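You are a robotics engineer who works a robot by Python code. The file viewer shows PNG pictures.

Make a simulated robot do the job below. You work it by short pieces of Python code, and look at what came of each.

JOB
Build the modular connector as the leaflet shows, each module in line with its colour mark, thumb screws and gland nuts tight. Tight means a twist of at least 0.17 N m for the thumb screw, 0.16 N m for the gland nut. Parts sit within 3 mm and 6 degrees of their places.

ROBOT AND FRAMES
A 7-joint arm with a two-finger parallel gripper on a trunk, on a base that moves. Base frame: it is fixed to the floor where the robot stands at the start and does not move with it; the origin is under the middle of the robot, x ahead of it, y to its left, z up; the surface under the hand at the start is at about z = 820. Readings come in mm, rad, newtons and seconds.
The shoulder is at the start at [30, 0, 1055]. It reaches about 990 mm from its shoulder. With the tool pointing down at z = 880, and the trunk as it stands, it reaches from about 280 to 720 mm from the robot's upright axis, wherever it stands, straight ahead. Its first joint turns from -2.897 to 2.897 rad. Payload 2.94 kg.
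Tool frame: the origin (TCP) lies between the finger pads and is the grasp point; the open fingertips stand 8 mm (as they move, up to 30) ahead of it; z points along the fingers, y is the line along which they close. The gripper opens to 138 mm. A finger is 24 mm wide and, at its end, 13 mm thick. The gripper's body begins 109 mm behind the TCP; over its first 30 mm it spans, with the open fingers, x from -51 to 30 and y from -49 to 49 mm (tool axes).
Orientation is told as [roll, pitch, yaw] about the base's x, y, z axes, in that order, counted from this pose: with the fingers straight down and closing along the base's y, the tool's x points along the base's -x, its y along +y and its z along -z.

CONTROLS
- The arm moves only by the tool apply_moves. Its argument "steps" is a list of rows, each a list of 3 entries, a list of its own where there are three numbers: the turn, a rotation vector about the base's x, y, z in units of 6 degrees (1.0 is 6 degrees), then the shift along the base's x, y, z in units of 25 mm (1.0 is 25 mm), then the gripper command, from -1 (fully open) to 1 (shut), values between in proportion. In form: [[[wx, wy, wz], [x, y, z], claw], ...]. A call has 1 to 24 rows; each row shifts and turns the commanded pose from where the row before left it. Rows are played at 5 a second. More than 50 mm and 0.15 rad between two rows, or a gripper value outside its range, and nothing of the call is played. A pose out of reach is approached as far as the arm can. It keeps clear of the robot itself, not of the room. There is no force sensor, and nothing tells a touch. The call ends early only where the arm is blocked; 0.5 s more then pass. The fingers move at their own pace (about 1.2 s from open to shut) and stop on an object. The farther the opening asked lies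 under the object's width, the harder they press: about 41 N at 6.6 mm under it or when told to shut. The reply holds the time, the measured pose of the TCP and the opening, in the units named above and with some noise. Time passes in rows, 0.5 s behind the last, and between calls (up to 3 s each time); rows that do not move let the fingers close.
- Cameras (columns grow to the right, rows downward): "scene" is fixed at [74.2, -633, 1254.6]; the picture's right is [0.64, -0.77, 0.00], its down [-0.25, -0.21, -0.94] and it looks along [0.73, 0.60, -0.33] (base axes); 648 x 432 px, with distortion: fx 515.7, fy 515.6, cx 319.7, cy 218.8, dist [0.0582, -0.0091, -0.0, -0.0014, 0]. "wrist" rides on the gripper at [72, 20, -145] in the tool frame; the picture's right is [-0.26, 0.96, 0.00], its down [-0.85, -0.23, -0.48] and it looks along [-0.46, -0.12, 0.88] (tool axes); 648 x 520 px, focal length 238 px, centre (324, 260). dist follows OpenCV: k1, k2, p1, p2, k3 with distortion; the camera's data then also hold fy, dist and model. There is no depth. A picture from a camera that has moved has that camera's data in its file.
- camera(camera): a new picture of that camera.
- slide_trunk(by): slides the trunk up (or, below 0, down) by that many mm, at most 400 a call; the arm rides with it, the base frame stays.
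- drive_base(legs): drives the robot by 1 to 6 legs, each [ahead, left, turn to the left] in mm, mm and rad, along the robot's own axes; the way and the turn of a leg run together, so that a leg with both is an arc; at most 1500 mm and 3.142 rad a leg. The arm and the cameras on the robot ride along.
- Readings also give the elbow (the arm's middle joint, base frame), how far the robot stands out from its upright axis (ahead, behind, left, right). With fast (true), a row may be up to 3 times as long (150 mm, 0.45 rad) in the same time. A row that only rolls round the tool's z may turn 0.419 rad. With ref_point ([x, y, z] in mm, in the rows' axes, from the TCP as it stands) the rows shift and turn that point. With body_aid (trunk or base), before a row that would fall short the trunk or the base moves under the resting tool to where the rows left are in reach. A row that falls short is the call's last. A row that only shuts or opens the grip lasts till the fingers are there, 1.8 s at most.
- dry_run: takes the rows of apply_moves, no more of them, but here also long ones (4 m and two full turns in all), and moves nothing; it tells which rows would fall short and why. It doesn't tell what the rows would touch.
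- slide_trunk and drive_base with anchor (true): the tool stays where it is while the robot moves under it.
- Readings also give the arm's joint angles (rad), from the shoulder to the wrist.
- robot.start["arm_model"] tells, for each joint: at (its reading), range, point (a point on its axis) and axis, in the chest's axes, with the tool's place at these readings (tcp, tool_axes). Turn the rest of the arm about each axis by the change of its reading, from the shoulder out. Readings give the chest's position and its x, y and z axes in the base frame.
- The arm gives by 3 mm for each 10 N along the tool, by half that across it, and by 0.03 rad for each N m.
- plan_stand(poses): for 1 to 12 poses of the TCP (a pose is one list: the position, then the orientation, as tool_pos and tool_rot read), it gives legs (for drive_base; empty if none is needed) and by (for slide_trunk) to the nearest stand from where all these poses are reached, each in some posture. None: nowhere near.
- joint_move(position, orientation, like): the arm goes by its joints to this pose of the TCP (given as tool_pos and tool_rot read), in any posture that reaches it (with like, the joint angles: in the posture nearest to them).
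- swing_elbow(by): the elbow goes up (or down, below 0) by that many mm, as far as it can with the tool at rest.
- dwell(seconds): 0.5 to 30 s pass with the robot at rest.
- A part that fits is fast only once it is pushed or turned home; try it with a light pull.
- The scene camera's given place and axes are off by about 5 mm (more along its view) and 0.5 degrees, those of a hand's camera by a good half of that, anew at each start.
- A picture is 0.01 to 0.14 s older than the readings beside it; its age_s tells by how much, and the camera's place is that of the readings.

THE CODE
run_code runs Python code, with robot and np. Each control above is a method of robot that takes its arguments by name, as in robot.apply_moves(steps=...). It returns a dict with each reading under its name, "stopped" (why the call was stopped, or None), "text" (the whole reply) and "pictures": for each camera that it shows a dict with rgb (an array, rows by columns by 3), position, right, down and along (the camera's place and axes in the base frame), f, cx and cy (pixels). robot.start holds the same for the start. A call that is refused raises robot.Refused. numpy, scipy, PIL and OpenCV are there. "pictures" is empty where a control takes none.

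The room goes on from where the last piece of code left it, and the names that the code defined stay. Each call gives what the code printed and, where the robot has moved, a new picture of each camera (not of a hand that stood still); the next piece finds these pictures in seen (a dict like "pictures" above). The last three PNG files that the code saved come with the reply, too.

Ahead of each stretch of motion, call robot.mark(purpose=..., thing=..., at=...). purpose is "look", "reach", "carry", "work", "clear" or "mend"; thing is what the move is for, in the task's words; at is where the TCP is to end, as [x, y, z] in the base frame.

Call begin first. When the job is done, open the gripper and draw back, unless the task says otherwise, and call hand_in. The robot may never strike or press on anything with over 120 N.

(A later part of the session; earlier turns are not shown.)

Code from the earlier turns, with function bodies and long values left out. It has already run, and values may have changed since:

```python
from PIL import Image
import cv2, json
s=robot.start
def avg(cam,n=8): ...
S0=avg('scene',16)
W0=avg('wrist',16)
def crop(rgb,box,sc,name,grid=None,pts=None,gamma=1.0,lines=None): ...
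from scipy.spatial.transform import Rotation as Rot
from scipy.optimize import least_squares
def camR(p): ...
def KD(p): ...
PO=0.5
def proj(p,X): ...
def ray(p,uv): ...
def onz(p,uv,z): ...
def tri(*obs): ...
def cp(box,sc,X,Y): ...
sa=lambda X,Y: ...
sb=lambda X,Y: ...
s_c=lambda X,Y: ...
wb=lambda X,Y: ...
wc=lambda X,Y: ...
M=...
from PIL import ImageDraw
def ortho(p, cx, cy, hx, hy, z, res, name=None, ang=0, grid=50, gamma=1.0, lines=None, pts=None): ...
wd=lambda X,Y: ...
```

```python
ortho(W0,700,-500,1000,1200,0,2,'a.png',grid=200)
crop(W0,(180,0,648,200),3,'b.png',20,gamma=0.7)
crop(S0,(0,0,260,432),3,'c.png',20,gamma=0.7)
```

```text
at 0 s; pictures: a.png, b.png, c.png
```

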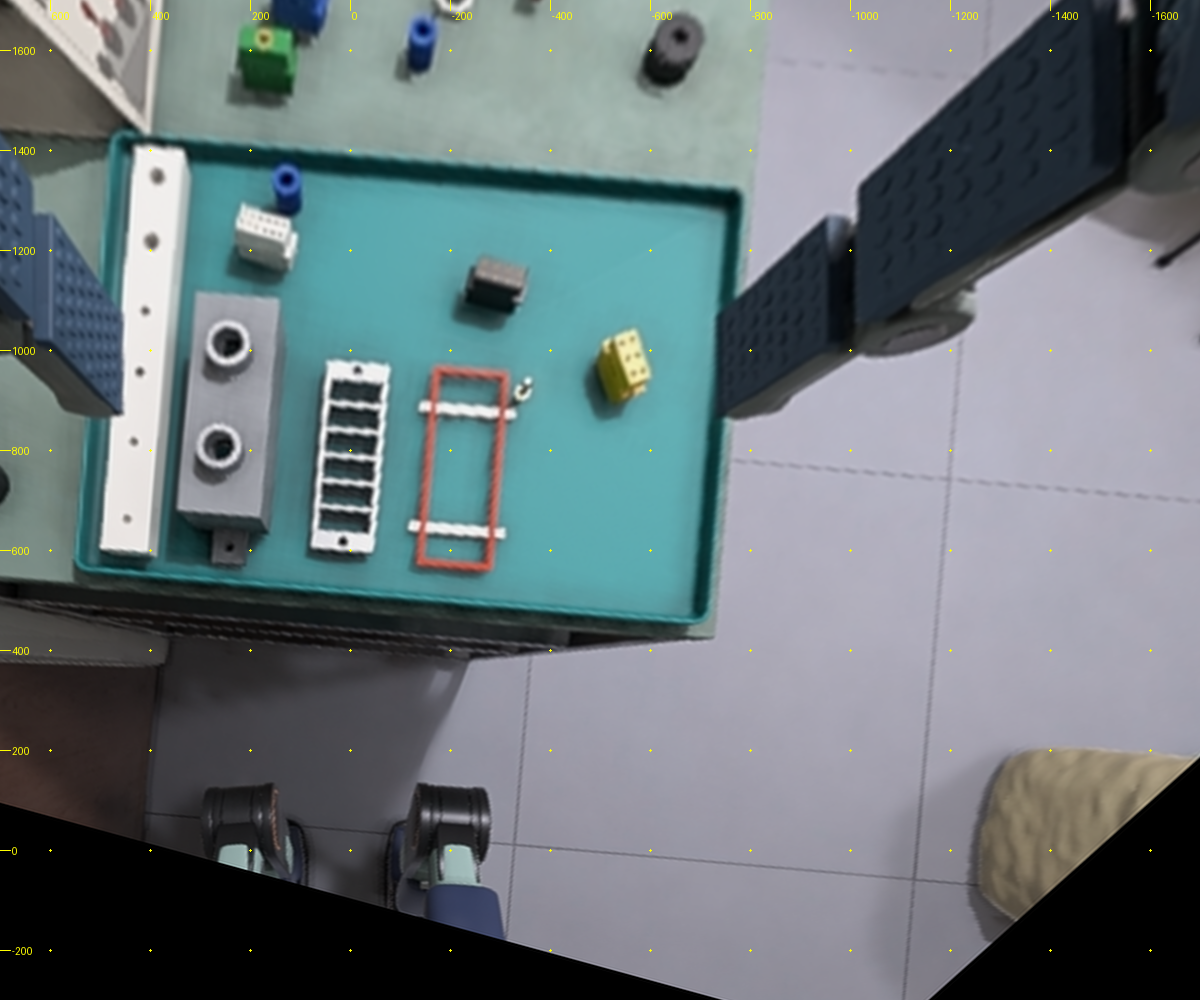

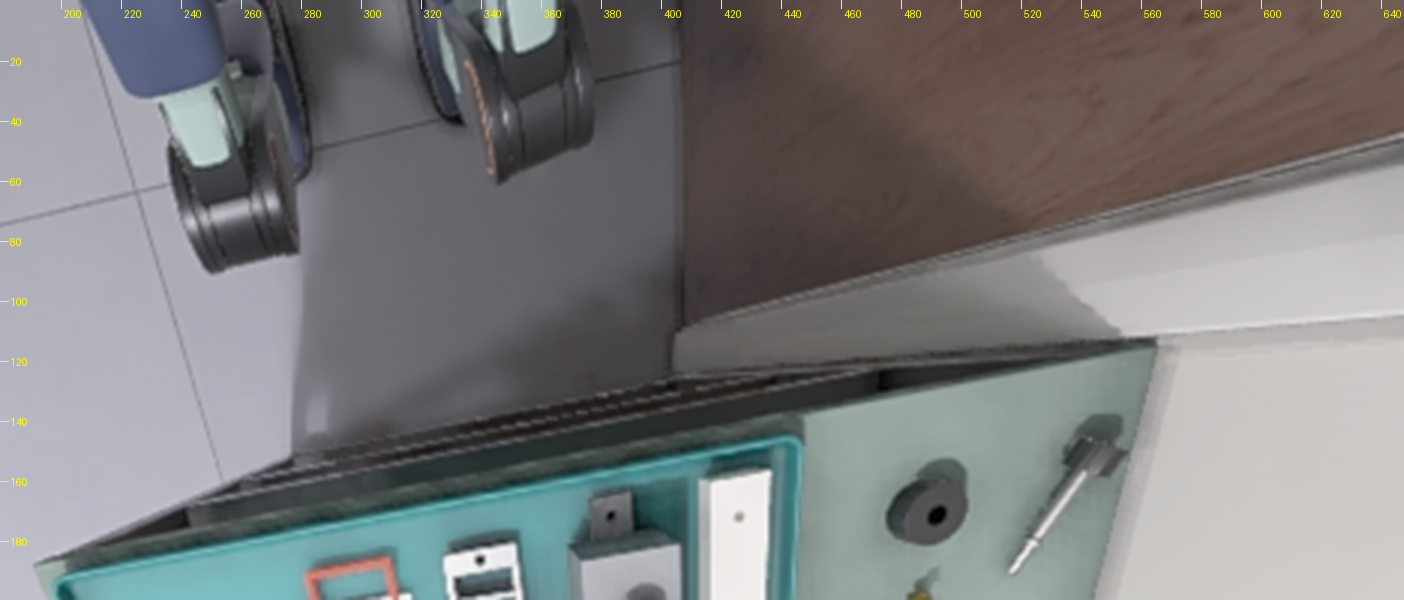

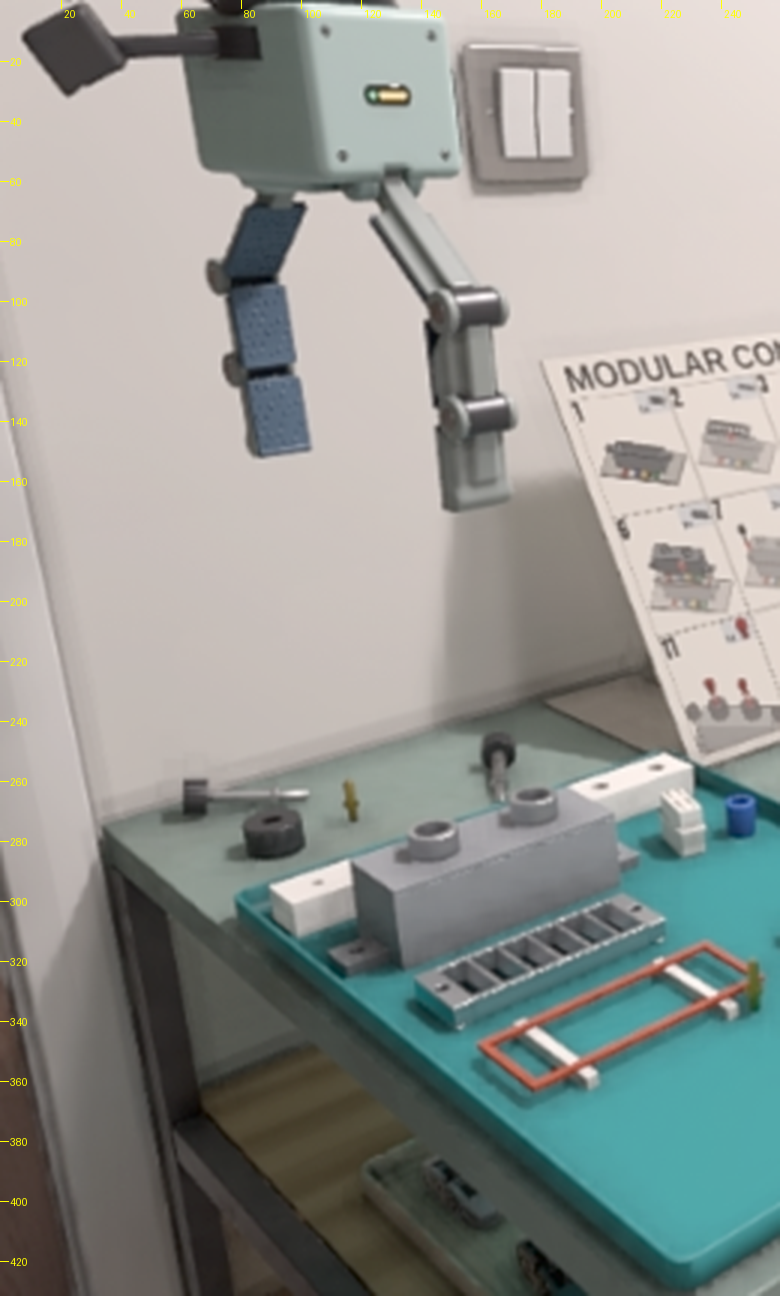

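```python
r=robot.camera(camera='wrist'); print(r['text']); print(r.keys())
a=robot.camera(camera='wrist')['pictures']['wrist']['rgb'].astype(float); b=robot.camera(camera='wrist')['pictures']['wrist']['rgb'].astype(float)
print('noise',np.std(a-b))
R0=np.diag([-1.,1,-1])
def Rof(rpy): return Rot.from_euler('xyz',rpy).as_matrix()@R0
def rpyof(R): return Rot.from_matrix(R@R0.T).as_euler('xyz')
def Ryaw(deg): return Rof([0,0,np.radians(deg)])
Rt=Rof(s['tool_rot']); print(Rt.T@(W0['position']-np.array(s['tool_pos'])), camR(W0)@Rt)
print(robot.plan_stand(poses=[[1018,-80,960,0,0,1.2],[515,75,880,0,0,0],[962,-5,850,0,0,1.2],[955,-241,900,0,0,1.2]])['text'])
print(robot.plan_stand(poses=[[1018,-80,960,0,0,1.2],[515,75,880,0,0,0],[531,250,870,0,0,1.2],[955,-241,900,0,0,1.2]])['text'])
# leaflet corners
for uv in [(180.5,119.5),(323,103)]:
    d=ray(S0,uv)[0]
    for z in (1000,1030,1060): print(uv,S0['position']+d*(z-S0['position'][2])/d[2])
crop(W0,(400,180,648,460),5,'a.png',20)
crop(W0,(100,230,280,450),5,'b.png',20,gamma=.6)
```

```text
taken
dict_keys(['stopped', 'text', 'taken', 'pictures'])
noise 1.1642377897196907
[  70.62   20.53 -145.6 ] [[-0.26  0.96  0.  ]
 [-0.85 -0.23 -0.48]
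 [-0.46 -0.13  0.88]]
legs: [[675.0, -600.0, 0.0], [0.0, 0.0, 1.047]]
by: 100.0
legs: None
by: None
(180.5, 119.5) [1097.15  797.26 1000.  ]
(180.5, 119.5) [ 976.62  628.73 1030.  ]
(180.5, 119.5) [ 856.08  460.2  1060.  ]
(323, 103) [1748.82  730.71 1000.  ]
(323, 103) [1551.5   570.02 1030.  ]
(323, 103) [1354.17  409.33 1060.  ]
at 0 s; pictures: scene, wrist, a.png, b.png
```

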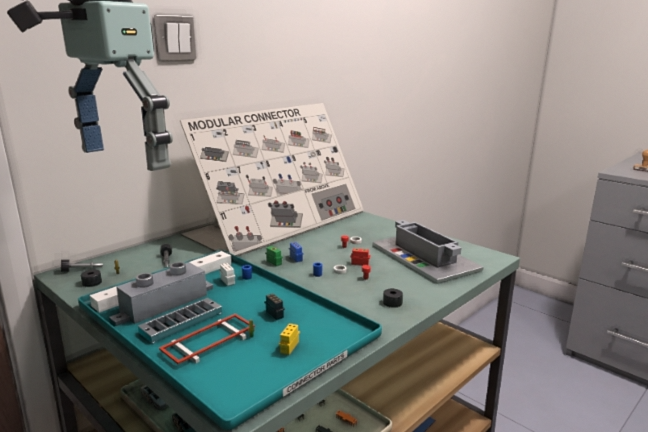

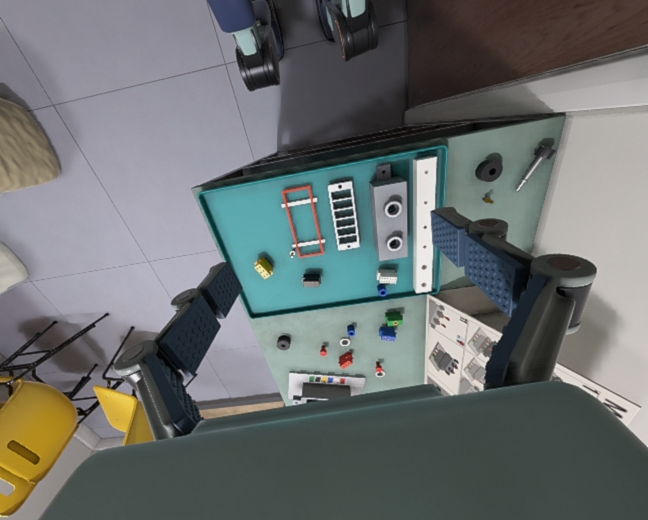

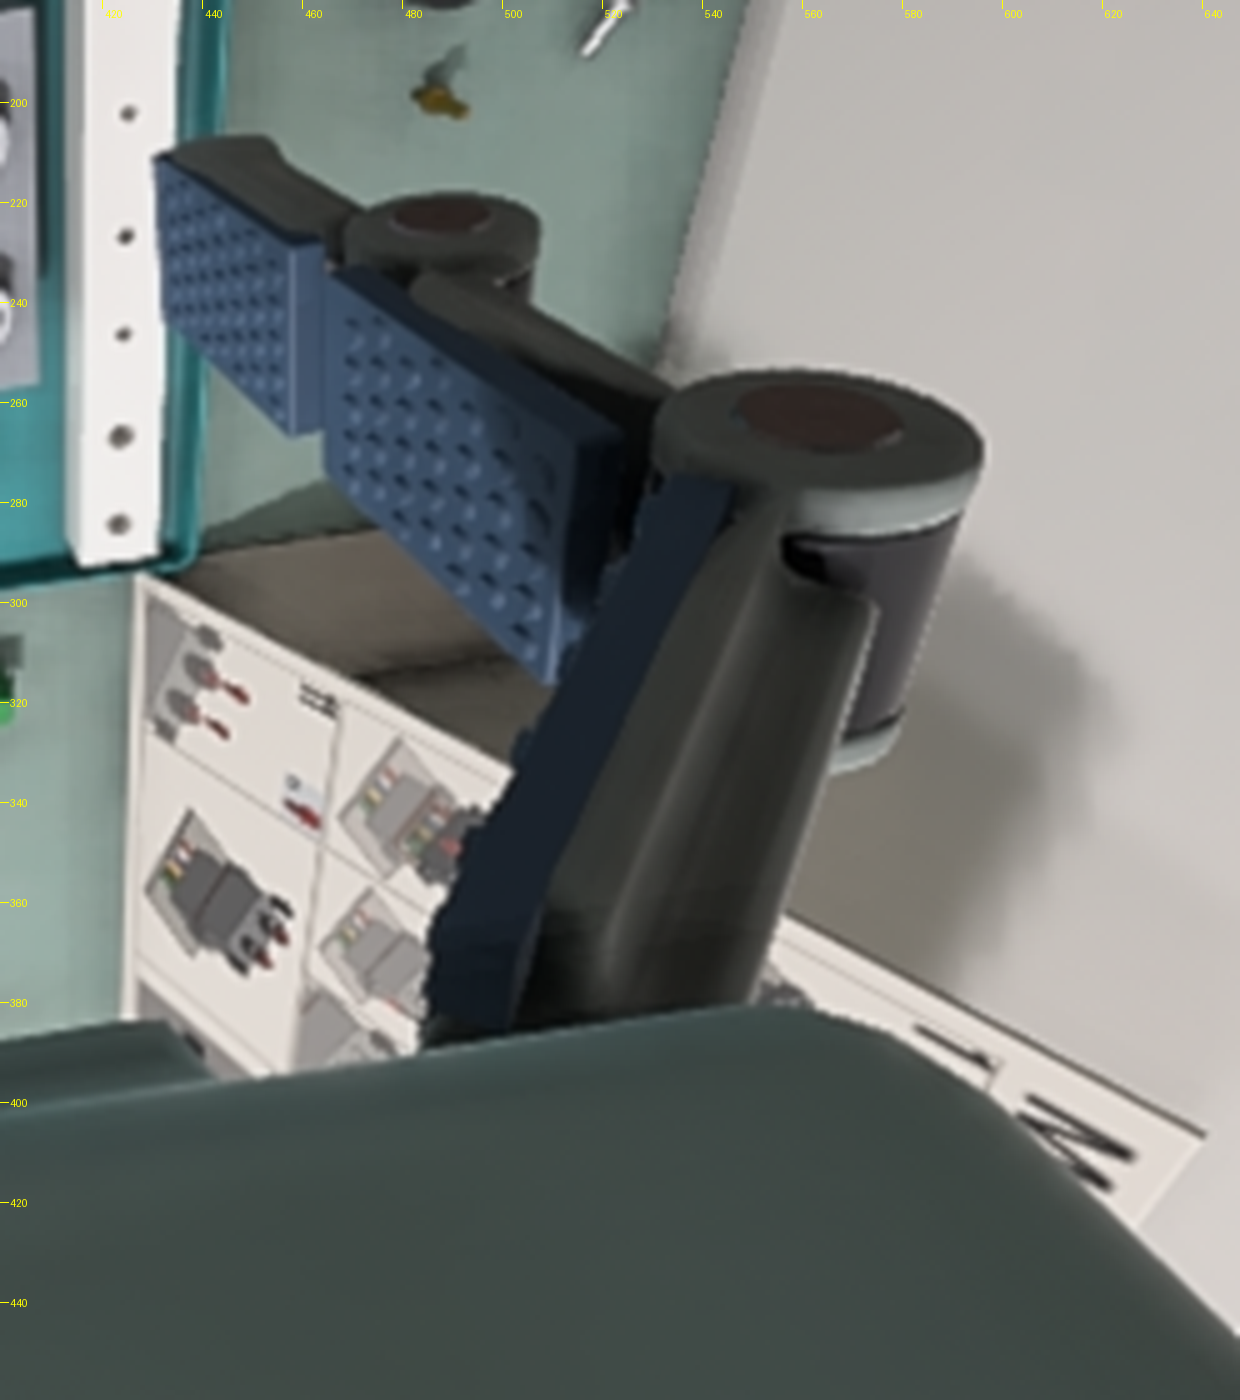

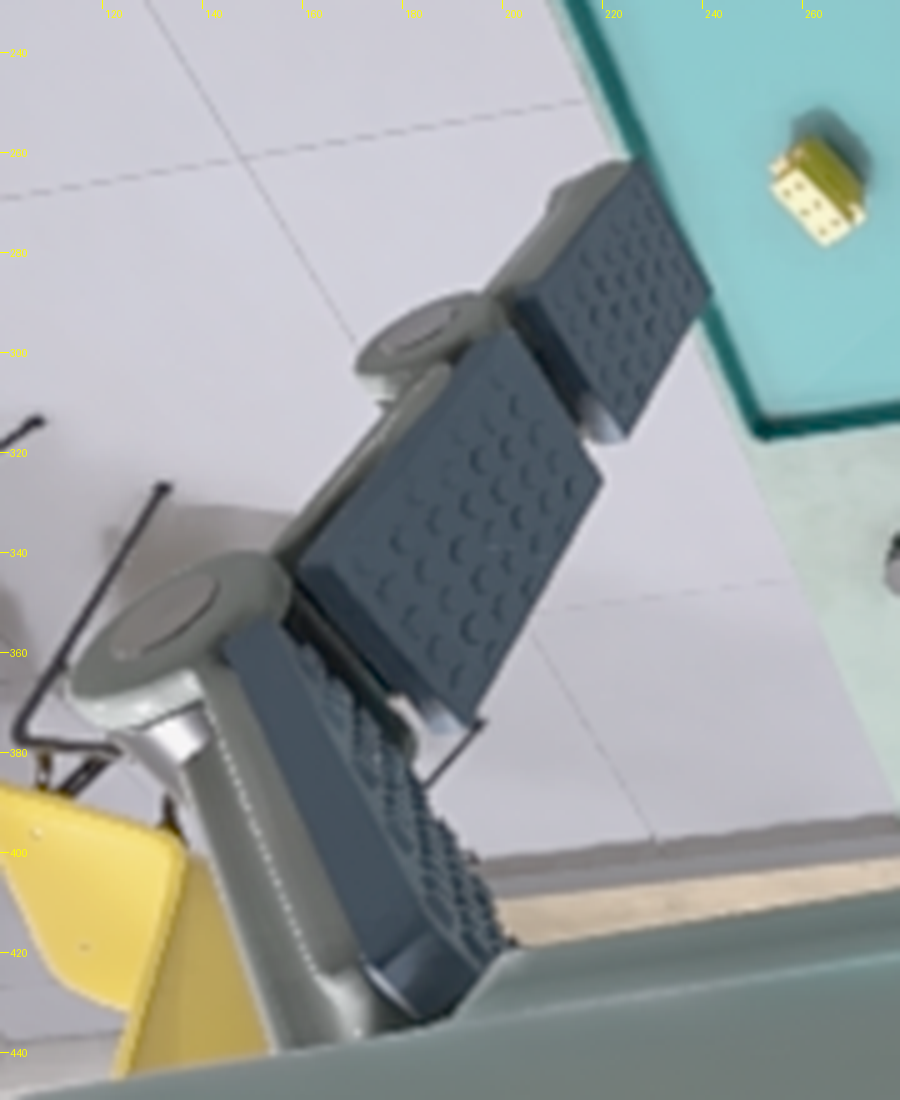

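```python
print(tri((S0,np.array((180.5,119.5))),(W0,cp((400,180),5,1207,1135))))
TC0=dict(W0); TC0['position']=np.array([72,20,-145.]); 
Rc=camR(W0)@Rt; TC0['right'],TC0['down'],TC0['along']=Rc
print(np.round(Rc,4).tolist())
A_=lambda X,Y:cp((400,180),5,X,Y); B_=lambda X,Y:cp((100,230),5,X,Y)
def ony(p,uv,y):
    d=ray(p,uv); t=(y-p['position'][1])/d[:,1]; return np.squeeze(p['position']+d*t[:,None])
def onx(p,uv,x):
    d=ray(p,uv); t=(x-p['position'][0])/d[:,0]; return np.squeeze(p['position']+d*t[:,None])
for uv in (A_(154,160),A_(163,310),A_(291,247),A_(291,436),A_(580,438),A_(552,683)): print(uv,ony(TC0,uv,68.9))
for uv in (B_(641,162),B_(712,290),B_(532,292),B_(626,437),B_(315,560),B_(472,725)): print(uv,ony(TC0,uv,-68.9))
print(proj(TC0,[[12,68.9,8],[-12,68.9,8],[12,-68.9,8],[-12,-68.9,8]]))
crop(S0,(70,100,190,180),10,'a.png',10,pts=proj(S0,np.array(s['tool_pos'])+np.array([[12,68.9,8],[-12,68.9,8],[12,-68.9,8],[-12,-68.9,8],[12,-82,8],[-12,-82,8]])@Rt.T))
```

```text
(array([ 732.42,  289.28, 1088.91]), [[-0.5, 0.8], [0.8, 1.9]])
[[-0.2624, 0.965, 0.0003], [-0.8487, -0.2306, -0.476], [-0.4592, -0.1251, 0.8795]]
[430.3 211.5] [ 15.87  68.9  -10.1 ]
[432.1 241.5] [ -3.84  68.9  -10.1 ]
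[457.7 228.9] [ 17.6   68.9  -42.24]
[457.7 266.7] [ -3.24  68.9  -42.08]
[515.5 267.1] [ 19.09  68.9  -79.42]
[509.9 316.1] [ -1.69  68.9  -79.75]
[227.7 261.9] [  9.48 -68.9    5.9 ]
[241.9 287.5] [-14.43 -68.9    6.72]
[205.9 287.9] [ 11.06 -68.9  -28.66]
[224.7 316.9] [-12.96 -68.9  -27.9 ]
[162.5 341.5] [ 12.4 -68.9 -70.7]
[193.9 374.5] [-12.82 -68.9  -69.1 ]
[[419.74 208.8 ]
 [422.38 241.22]
 [227.17 257.57]
 [241.08 284.04]]
at 0 s; pictures: a.png
```

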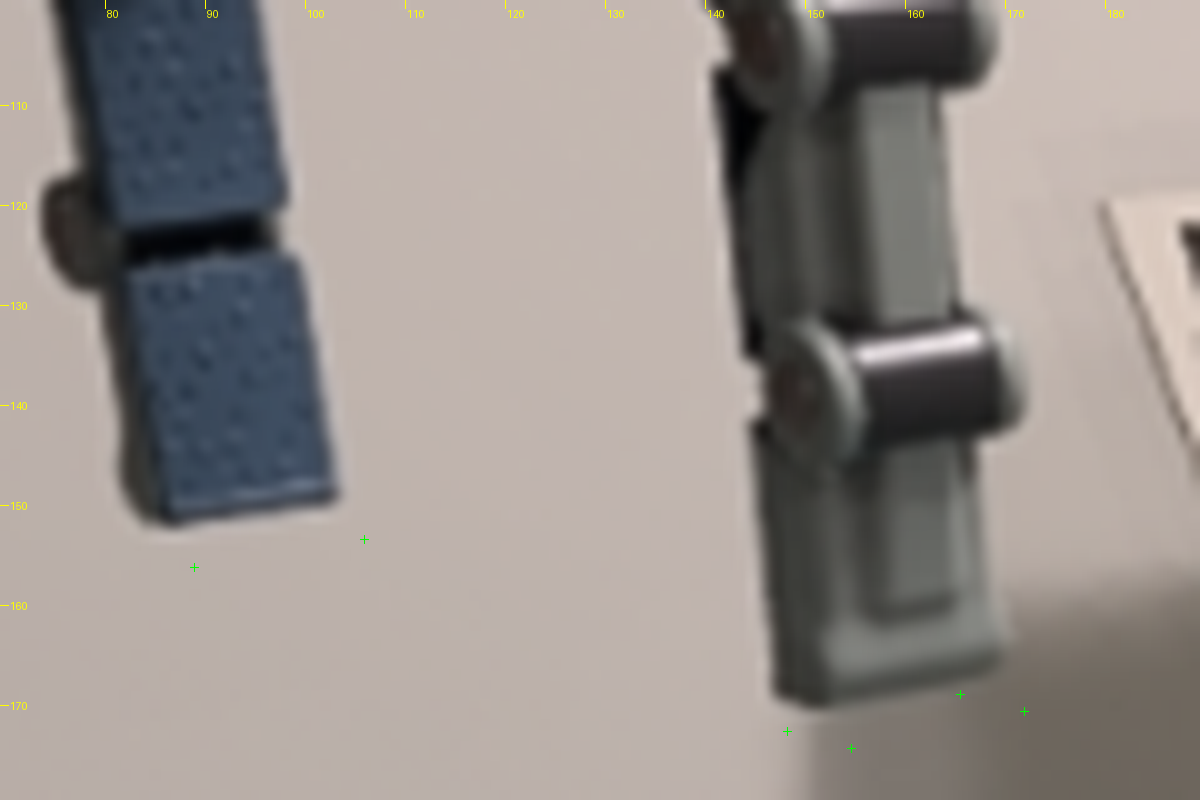

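```python
from scipy.spatial.transform import Slerp
for nm,uv in {'kn1':A_(441,216),'kn1l':A_(345,240),'kn1r':A_(540,230),'kn2':A_(820,417),'kn2r':A_(983,450),'tipo':A_(270,138)}.items(): print(nm,onx(TC0,uv,14 if nm!='tipo' else 12))
fc=[onz(W0,wb(*q),836.5) for q in [(587,329),(731,306),(779,698),(650,723)]]
print(np.array(fc),[np.linalg.norm(fc[i]-fc[i-1]) for i in range(4)])
CMD={'p':np.array(s['tool_pos'],float),'R':Ryaw(0),'w':138.}
LOG=[]
def claw(w): return float(np.clip(1-2*w/138.,-1,1))
def rec(r,tag=''):
    global LAST
    e=dict(tag=tag,r=r,p=np.array(r['tool_pos']),R=Rof(r['tool_rot']),w=r['width'],cp=CMD['p'].copy(),cR=CMD['R'].copy(),cw=CMD['w'],pics=r.get('pictures',{}))
    LOG.append(e); LAST=e
    dr=Rot.from_matrix(e['R']@e['cR'].T).as_rotvec()
    print(f"[{len(LOG)-1}] {tag} t={r['clock']:.1f} pos={e['p']} rpy={np.degrees(r['tool_rot']).round(1)} w={e['w']} err={(e['p']-e['cp']).round(1)} rerr(mrad)={(dr*1000).round(0)} q={np.array(r['joint angles'])}", ('STOP '+str(r['stopped'])) if r['stopped'] else '')
    return e
def plan(wps,v=45,wv=0.135,blend=30,ease=True,start=None):
    st=start or CMD
    P=[st['p'].copy()];Rs=[st['R'].copy()];Ws=[st['w']];V=[]
    for wp in wps:
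        wp=list(wp)+[None]*(4-len(wp))
        P.append(np.array(wp[0],float) if wp[0] is not None else P[-1].copy()); Rs.append(wp[1] if wp[1] is not None else Rs[-1]); Ws.append(wp[2] if wp[2] is not None else Ws[-1]); V.append(wp[3] or v)
    T=[0]
    for i in range(len(wps)):
        rv=Rot.from_matrix(Rs[i+1]@Rs[i].T).as_rotvec()
        T.append(T[-1]+max(np.linalg.norm(P[i+1]-P[i])/V[i],np.linalg.norm(rv)/wv,1e-3))
    T=np.array(T);P=np.array(P)
    sl=Slerp(T,Rot.from_matrix(np.array(Rs)))
    # smooth by a moving average in time (rounds corners, eases in and out)
    k=(1.6 if ease else 0.01)
    n=max(1,int(np.ceil(T[-1]+k-1e-6))); sc_=(T[-1]+k)/n
    out=[]
    for j in range(1,n+1):
        ts=np.clip(j*sc_-np.linspace(0,k,17),0,T[-1])
        p=np.array([np.interp(ts,T,P[:,a]).mean() for a in range(3)])
        R=sl(ts).mean().as_matrix()
        w=np.interp(min(j*sc_,T[-1]),T,Ws)
        out.append((p,R,w))
    out[-1]=(P[-1],Rs[-1],Ws[-1])
    return out
def torows(out,start=None):
    st=start or CMD
    p,R=st['p'],st['R'];rows=[]
    for q,Q,w in out:
        rows.append([(Rot.from_matrix(Q@R.T).as_rotvec()/np.radians(6)).tolist(),((q-p)/25).tolist(),claw(w)]);p,R=q,Q
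    return rows
def play(out,tag='',**kw):
    for i in range(0,len(out),24):
        o=out[i:i+24]
        r=robot.apply_moves(steps=torows(o),**kw)
        CMD['p'],CMD['R'],CMD['w']=o[-1][0].copy(),o[-1][1].copy(),o[-1][2]
        e=rec(r,tag)
        if r['stopped']:
            print(r['text']); raise RuntimeError('stopped')
    return e
def go(wps,tag='',**kw): return play(plan(wps,**kw),tag)
def dry(wps,**kw):
    rows=torows(plan(wps,**kw)); print(len(rows),robot.dry_run(steps=rows[:24])['text'])
def grip(w,tag='grip'): return play([(CMD['p'].copy(),CMD['R'].copy(),w)],tag)
def mark(purpose,thing,at): robot.mark(purpose=purpose,thing=thing,at=[float(x) for x in at])
FR=np.array([496.6,0.7,836.5])
dry([([496.6,0.7,925],Ryaw(-5),52)])
```

```text
kn1 [ 14.    85.54 -36.37]
kn1l [ 14.    76.61 -36.61]
kn1r [ 14.    90.   -43.35]
kn2 [ 14.    86.48 -76.15]
kn2r [ 14.    90.68 -82.26]
tipo [12.   85.2  -2.96]
[[432.09 -13.94 836.5 ]
 [436.68  26.75 836.5 ]
 [559.85  16.14 836.5 ]
 [557.63 -26.01 836.5 ]] [np.float64(126.12552516982116), np.float64(40.94944929898772), np.float64(123.63172852495349), np.float64(42.21699740589433)]
7 every row is in reach
at 0 s; pictures: scene, wrist
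```

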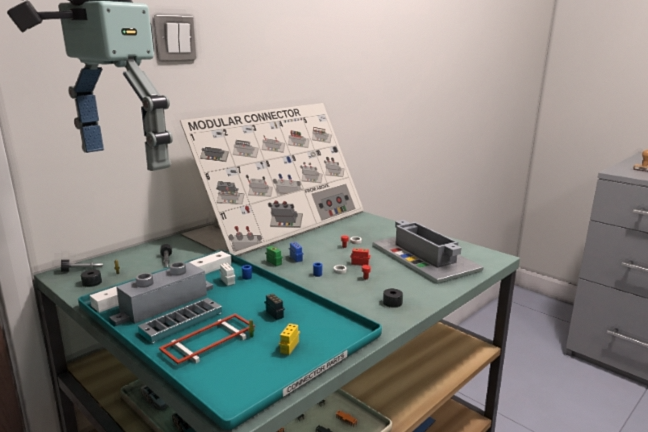

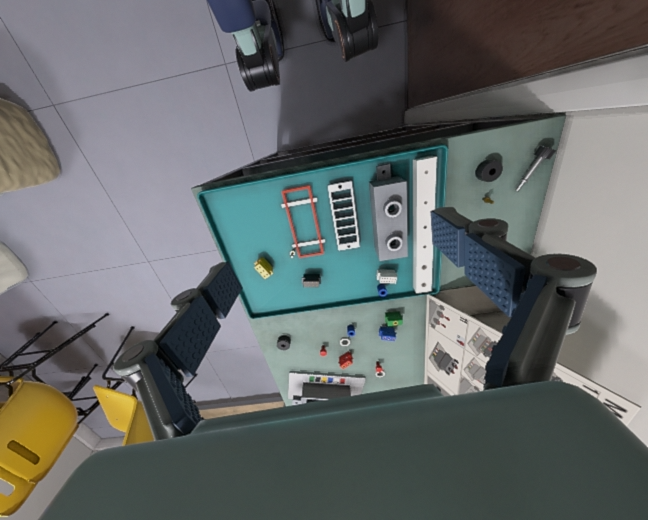

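```python
mark('reach','frame',[496,1,860])
e=go([([496,1,920],Ryaw(-5),52)],'over frame')
W1=avg('wrist',4);S1=avg('scene',4)
print(e['R'].T@(W1['position']-e['p']), np.round(camR(W1)@e['R'],4))
crop(W1,(200,110,480,400),4,'a.png',20)
crop(S1,(90,220,290,380),6,'b.png',20)
```

```text
[0] over frame t=1.9 pos=[494.9   1.  920.4] rpy=[ 0.1  0.2 -5.1] w=52.1 err=[-1.1  0.   0.4] rerr(mrad)=[ 1.  4. -2.] q=[-0.15  0.39 -0.18  1.83  0.09  0.93  0.02] 
[  71.71   19.8  -145.39] [[-0.26  0.97  0.  ]
 [-0.85 -0.23 -0.47]
 [-0.46 -0.13  0.88]]
at 2 s; pictures: scene, wrist, a.png, b.png
```

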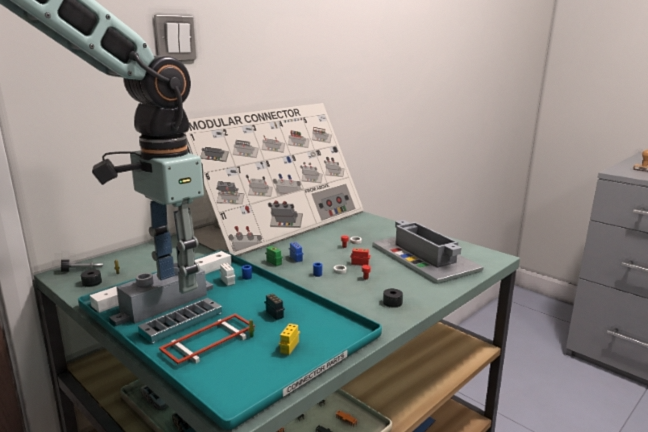

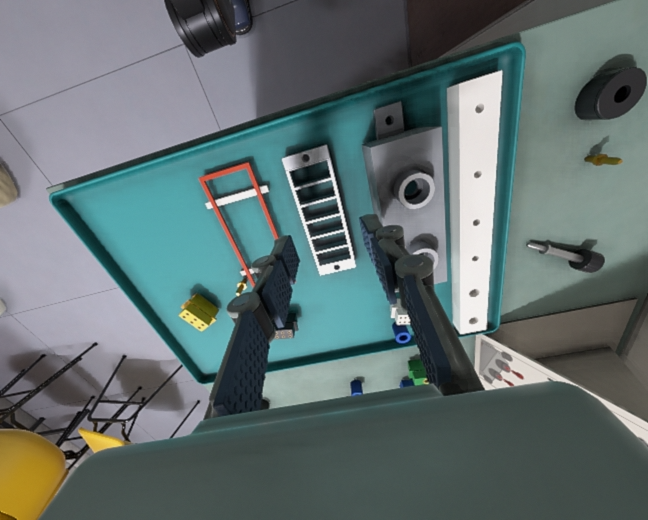

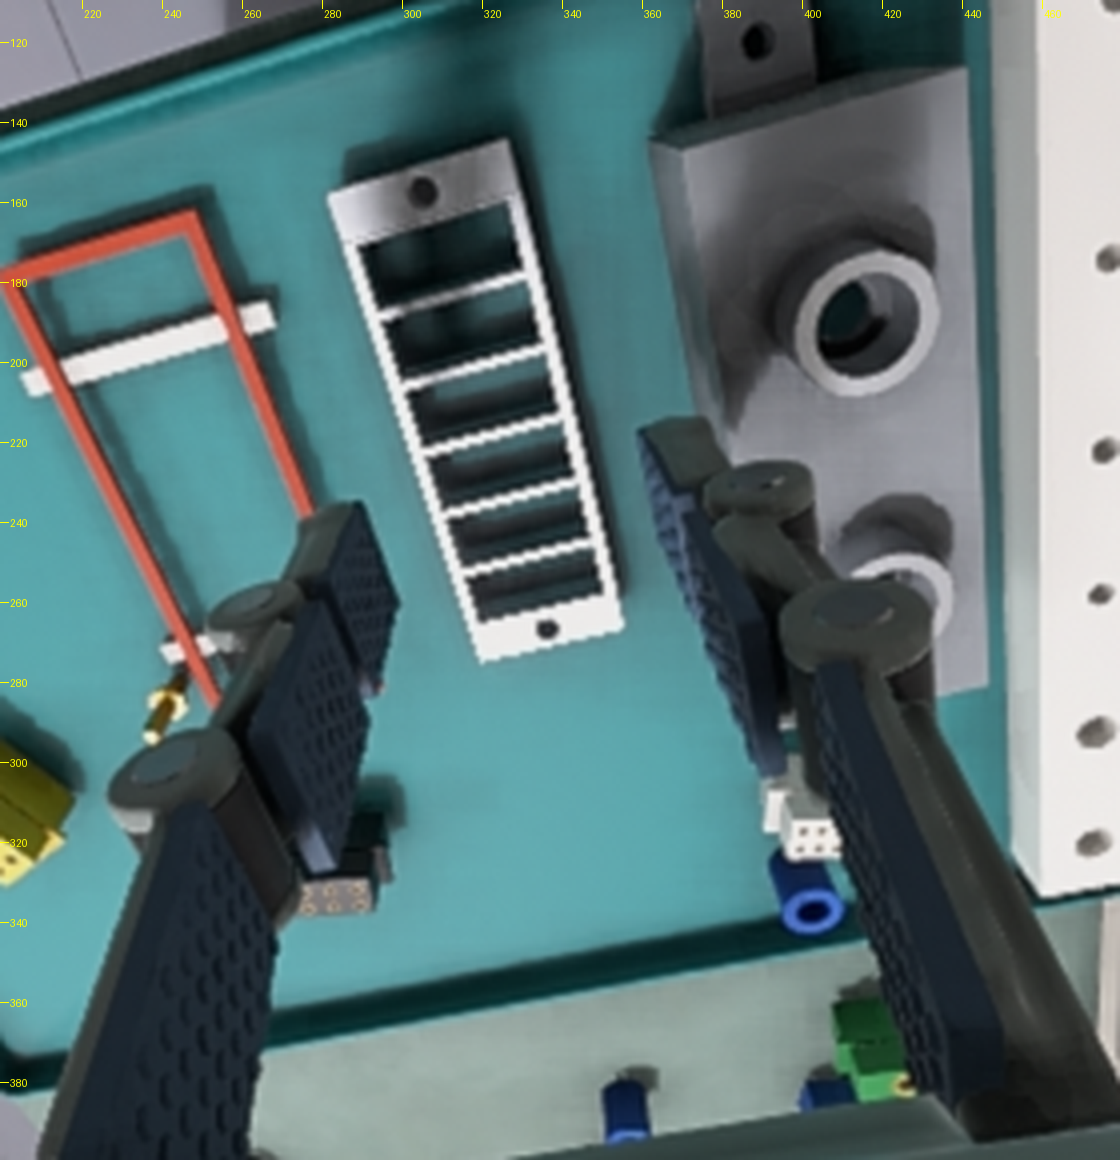

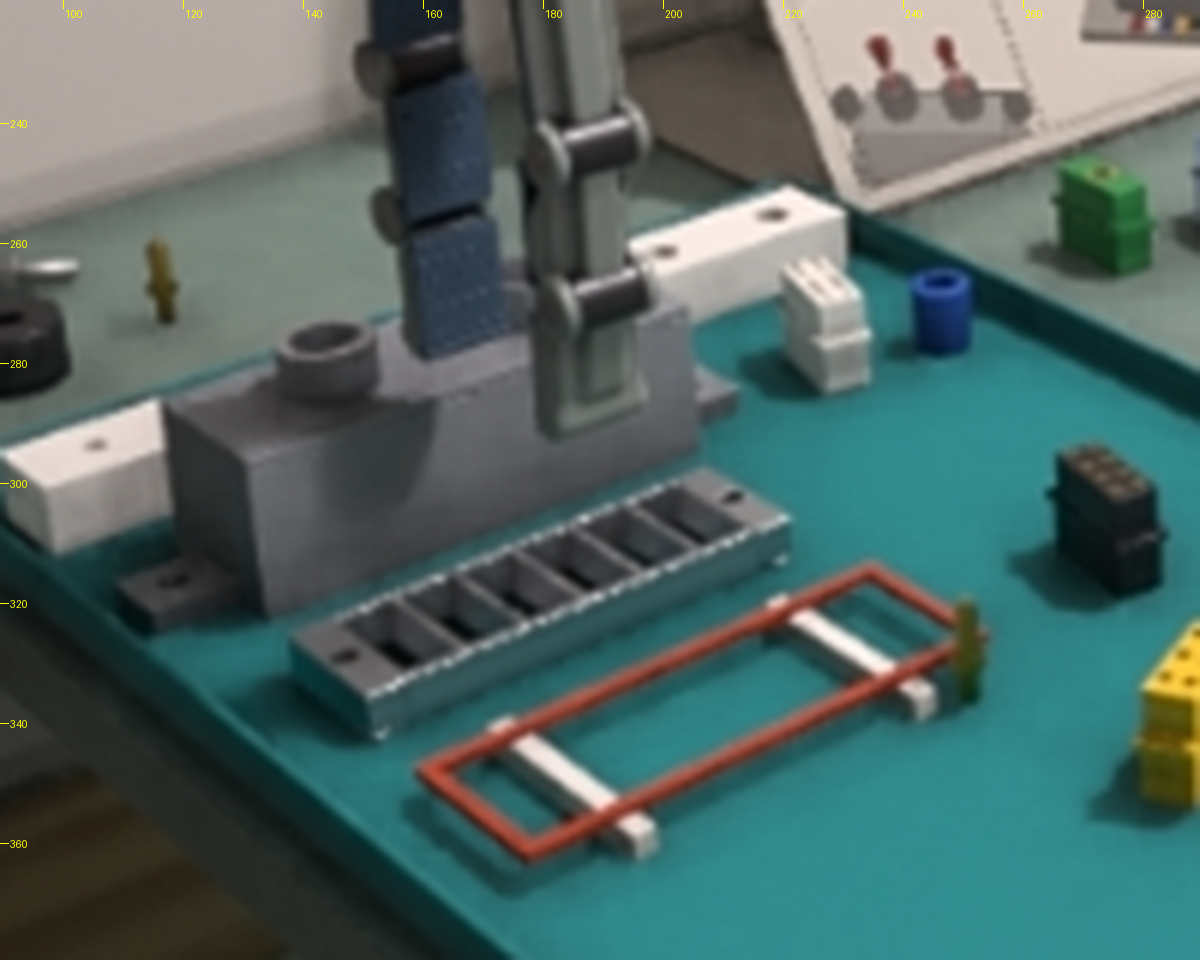

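```python
crop(W1,(260,200,400,300),10,'a.png',10,gamma=.55)
crop(W1,(440,50,648,340),4,'b.png',20,gamma=.7)
crop(W0,(200,190,470,310),5,'c.png',10,gamma=.55)
```

```text
at 2 s; pictures: a.png, b.png, c.png
```

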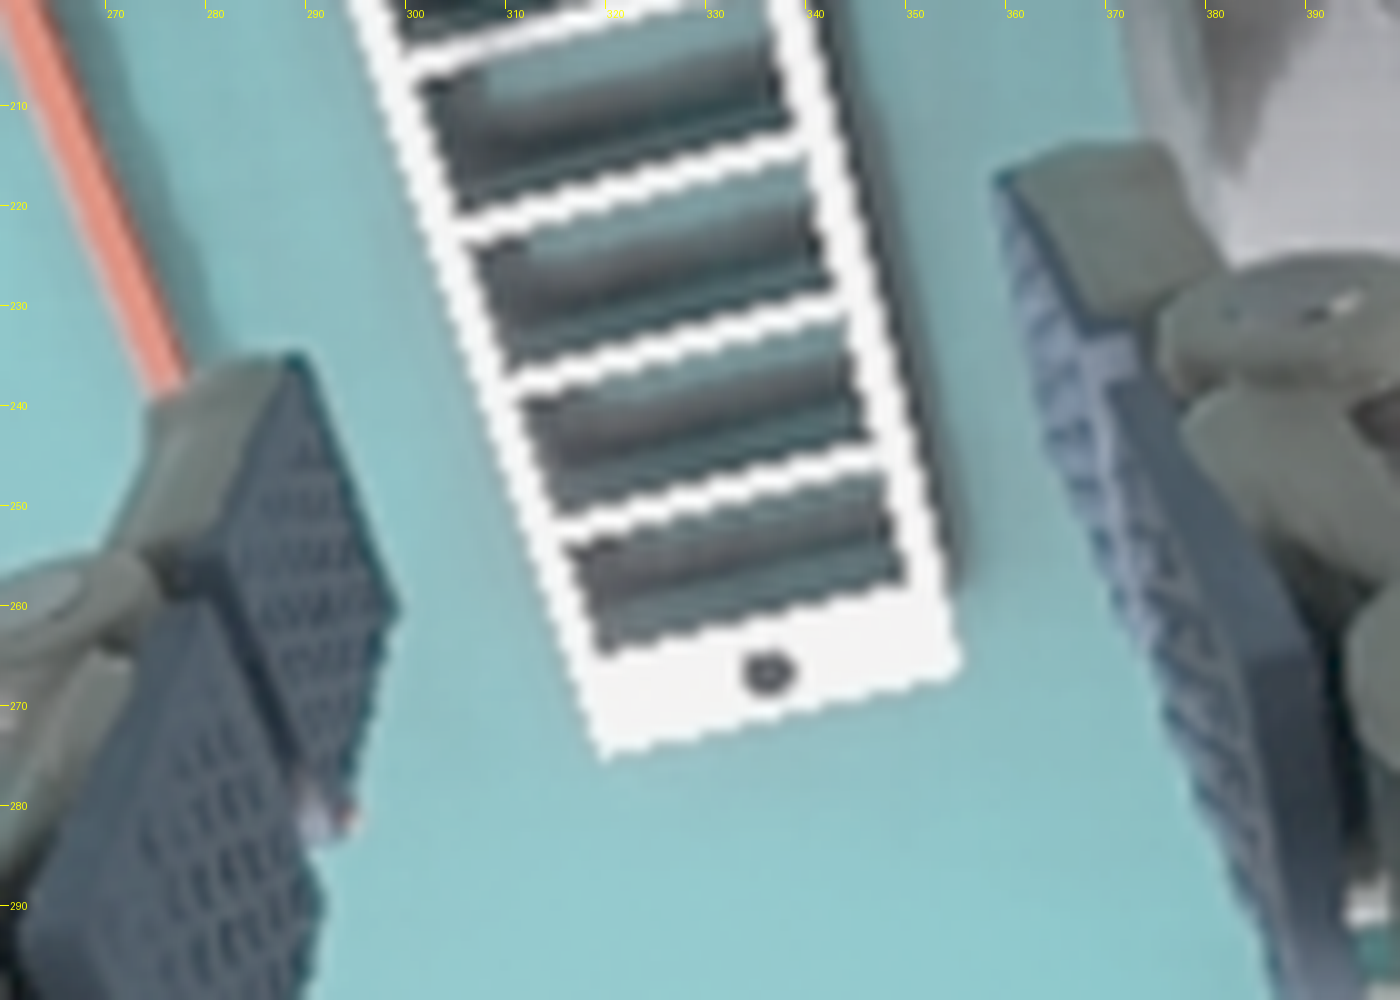

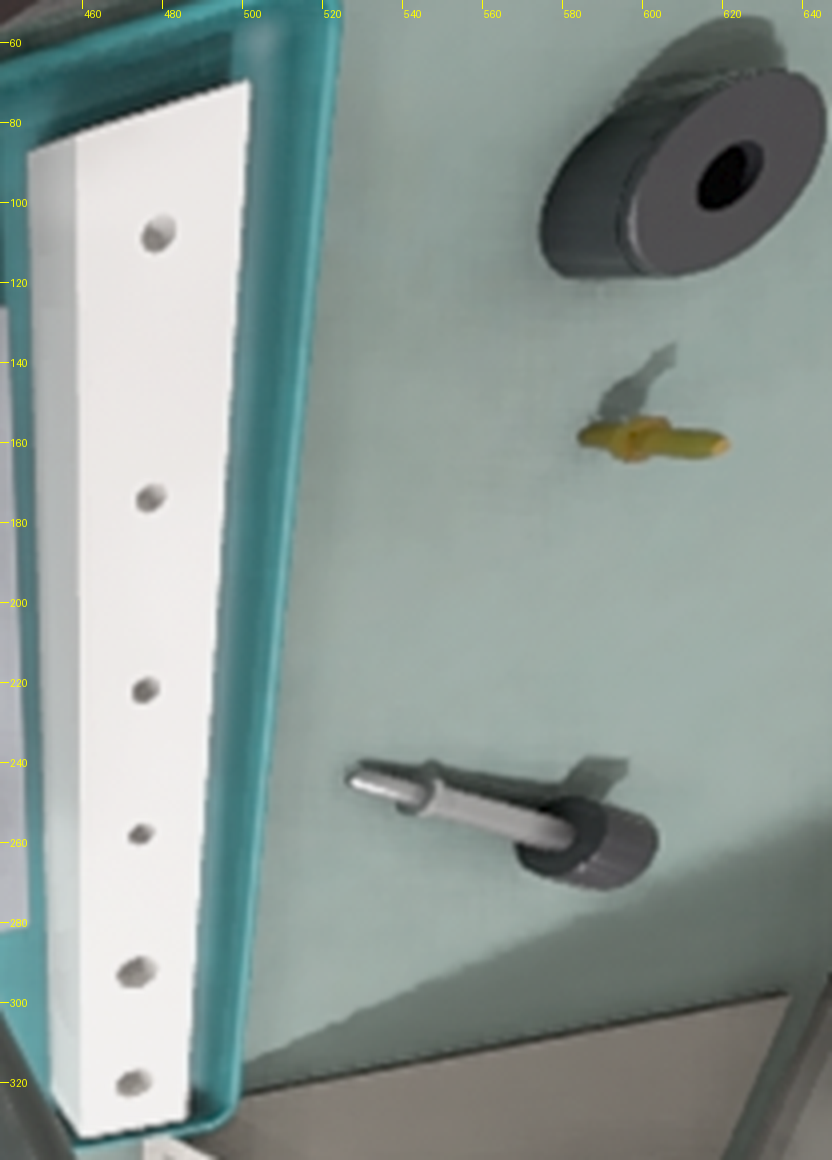

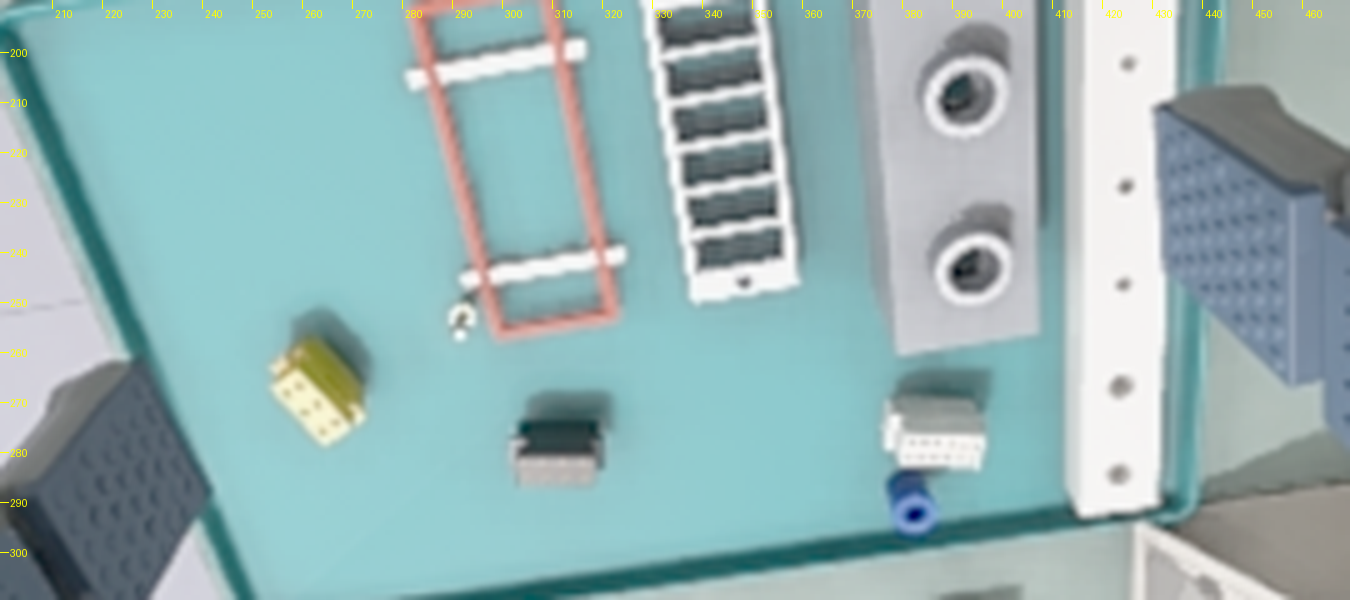

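```python
w1=lambda X,Y:cp((200,110),4,X,Y); w1a=lambda X,Y:cp((260,200),10,X,Y); w1b=lambda X,Y:cp((440,50),4,X,Y)
OBS=[]  # (view, name, uv, sigma)
VIEW={'W0':dict(pic=W0,p=np.array(s['tool_pos']),R=Rt,w=137.8),'W1':dict(pic=W1,p=LOG[0]['p'],R=LOG[0]['R'],w=52.1)}
for k,(a,b) in M.items():
    sg=0.3 if k in('frame h1','frame h2','hood ear1','gland1','gland2','bar1','bar5','bar6','blue1','green','nut1','ear') else 0.6
    OBS+= [('S',k,a,sg),('W0',k,b,sg)]
OBS+=[('S','nut2',sa(366,387),.3),('W0','nut2',wd(420,414),.3),('S','pin2',sa(595,270),.6),('W0','pin2',wd(420,660),.6)]
for k,uv in {'frame h1':w1(423,192),'frame h2':w1a(768,673),'hood ear1':w1(758,41),'gland1':w1(866,321),'bar1':w1b(158,234),'bar2':w1b(151,498),'bar3':w1b(145,690),'bar4':w1b(141,834),'bar5':w1b(136,971),'bar6':w1b(133,1083),'blue1':w1(812,910),'nut2':w1b(730,175),'pin2':w1b(720,445),'hood c1':w1(686,150),'hood c2':w1(966,68),'pin1':w1(151,737),'gask2':w1(185,222)}.items(): OBS.append(('W1',k,uv,.3 if k[:3] in('fra','bar','gla','blu','nut') else .6))
for k,uv in {'bar2':wb(1174,436),'bar3':wb(1171,583),'bar4':wb(1168,701)}.items(): OBS.append(('W0',k,uv,.3))
# fingertip corners: (view, sx, sy, dz, uv, camera)
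FOBS=[('W0',1,1,A_(154,160),'w'),('W0',-1,1,A_(163,310),'w'),('W0',1,-1,B_(641,162),'w'),('W0',-1,-1,B_(712,290),'w'),
('W1',1,-1,w1a(303,352),'w'),('W1',-1,-1,w1a(401,608),'w'),('W1',1,1,w1a(992,180),'w'),
('W0',1,1,cp((70,100),10,172,524),'s'),('W0',-1,1,cp((70,100),10,340,502),'s'),('W0',1,-1,cp((70,100),10,775,698),'s'),
('W1',1,1,cp((90,220),6,424,360),'s')]
RcN=Rc.copy(); pcN=np.array([71.6,20.1,-145.3])
def mkcam(base,pos,R):
    c=dict(base); c['position']=np.array(pos); c['right'],c['down'],c['along']=R; return c
def fproj(pos,R,K,D,X):
    Y=(np.atleast_2d(X)-pos)@R.T; x=Y[:,0]/Y[:,2];y=Y[:,1]/Y[:,2];r2=x*x+y*y
    f=1+D[0]*r2+D[1]*r2*r2
    xd=x*f+2*D[2]*x*y+D[3]*(r2+2*x*x); yd=y*f+D[2]*(r2+2*y*y)+2*D[3]*x*y
    return np.c_[K[0,0]*xd+K[0,2]-PO,K[1,1]*yd+K[1,2]-PO]
def rv2(v): return Rot.from_rotvec(v).as_matrix()
Kw,Dw=KD(W0);Ks,Ds=KD(S0)
def toolfromcam(pic):
    R=camR(pic).T@RcN; return pic['position']-R@pcN,R
def bundle(verbose=True,sp=0.4,sr=0.0015):
    global HE_p,HE_R,SC,PTS,TIPZ,VP
    names=sorted({o[1] for o in OBS if sum(1 for q in OBS if q[1]==o[1])>1}); vs=list(VIEW)
    X0=[tri(*[((S0 if o[0]=='S' else VIEW[o[0]]['pic']),o[2]) for o in OBS if o[1]==n])[0] for n in names]
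    fv=sorted({o[0] for o in FOBS})
    base={}
    for v in vs:
        p2,R2=toolfromcam(VIEW[v]['pic']); base[v]=((p2+VIEW[v]['p'])/2,Rot.from_matrix([R2,VIEW[v]['R']]).mean().as_matrix())
    nv=len(vs);nf=len(fv); RS=camR(S0)
    x0=np.r_[np.zeros(12+6*nv),[8 if VIEW[v]['w']>130 else 26 for v in fv],12,0,np.ravel(X0)]
    def un(x):
        hp=pcN+x[:3];hR=RcN@rv2(x[3:6]/1000);sp_=S0['position']+x[6:9];sR=RS@rv2(x[9:12]/1000)
        T={v:(base[v][0]+x[12+6*i:15+6*i],rv2(x[15+6*i:18+6*i]/1000)@base[v][1]) for i,v in enumerate(vs)}
        o=12+6*nv; tz=dict(zip(fv,x[o:o+nf])); return hp,hR,sp_,sR,T,tz,x[o+nf],x[o+nf+1],dict(zip(names,x[o+nf+2:].reshape(-1,3)))
    def f(x,raw=False):
        hp,hR,sp_,sR,T,tz,hw,dw,P=un(x); r=[];rr=[]
        for v,n,uv,sg in OBS:
            if n not in P: continue
            d=(fproj(sp_,sR,Ks,Ds,P[n]) if v=='S' else fproj(hp,hR,Kw,Dw,T[v][1].T@(P[n]-T[v][0])))[0]-uv
            r+=list(d/sg); rr.append((v,n,d))
        for v,sx,sy,uv,c in FOBS:
            X=np.array([sx*hw,sy*(VIEW[v]['w']+dw)/2,tz[v]])
            d=(fproj(hp,hR,Kw,Dw,X) if c=='w' else fproj(sp_,sR,Ks,Ds,T[v][0]+T[v][1]@X))[0]-uv
            r+=list(d/.5); rr.append((v,'tip%d%d%s'%(sx,sy,c),d))
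        if raw: return rr
        r+=list(x[:3]/2.5)+list(x[3:6]/4)+list(x[6:9]/5)+list(x[9:12]/7)+[(hw-12)/.7,dw/1.]
        for i in range(nv): r+=list(x[12+6*i:15+6*i]/sp)+list(x[15+6*i:18+6*i]/1000/sr)
        return np.array(r)
    so=least_squares(f,x0,loss='soft_l1',f_scale=2)
    HE_p,HE_R,sp_,sR,VP,TIPZ,hw,dw,PTS=un(so.x); SC=mkcam(S0,sp_,sR)
    sd=np.sqrt(np.diag(np.linalg.inv(so.jac.T@so.jac)))
    print('cost',so.cost,len(so.fun)-len(x0),'he',so.x[:6],sd[:6],'\nsc',so.x[6:12],sd[6:12],'\ntip',TIPZ,hw,dw)
    if verbose:
        for v,n,d in f(so.x,True):
            if np.abs(d).max()>.7: print(v,n,d)
        for i,v in enumerate(vs): print(v,so.x[12+6*i:18+6*i])
    return so
so=bundle()
for k in ['frame h1','frame h2','bar1','bar6','gland1','gland2','ear','nut1','nut2']: print(k,PTS[k])
```

```text
cost 20.301098264532378 85 he [ 0.29 -3.86  0.62  1.27  1.19 -1.36] [0.49 0.47 2.32 2.27 2.54 2.11] 
sc [ 8.9   7.52  2.66  3.47 -3.71 -2.6 ] [2.25 2.68 3.02 2.79 2.57 2.68] 
tip {'W0': np.float64(1.5044696662737074), 'W1': np.float64(22.86219095695447)} 11.284506501783575 0.8684676753771
W0 gask2 [-0.95  0.26]
W0 tip11w [-0.14 -0.76]
W0 tip-11w [0.01 0.89]
W1 tip11s [ 0.78 -0.05]
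W0 [-0.16 -0.01  0.02  0.26 -0.25  0.17]
W1 [ 0.11 -0.02 -0.04  0.2   0.18 -0.42]
frame h1 [438.24   1.84 843.43]
frame h2 [550.37  -8.26 842.96]
bar1 [451.87 140.7  849.47]
bar6 [672.54 120.94 849.61]
gland1 [483.06  72.68 891.14]
gland2 [542.55  66.64 891.46]
ear [ 943.3  -240.57  878.91]
nut1 [ 767.82 -218.78  844.01]
nut2 [480.35 245.48 845.7 ]
at 2 s; pictures: none, as the robot has not moved
```

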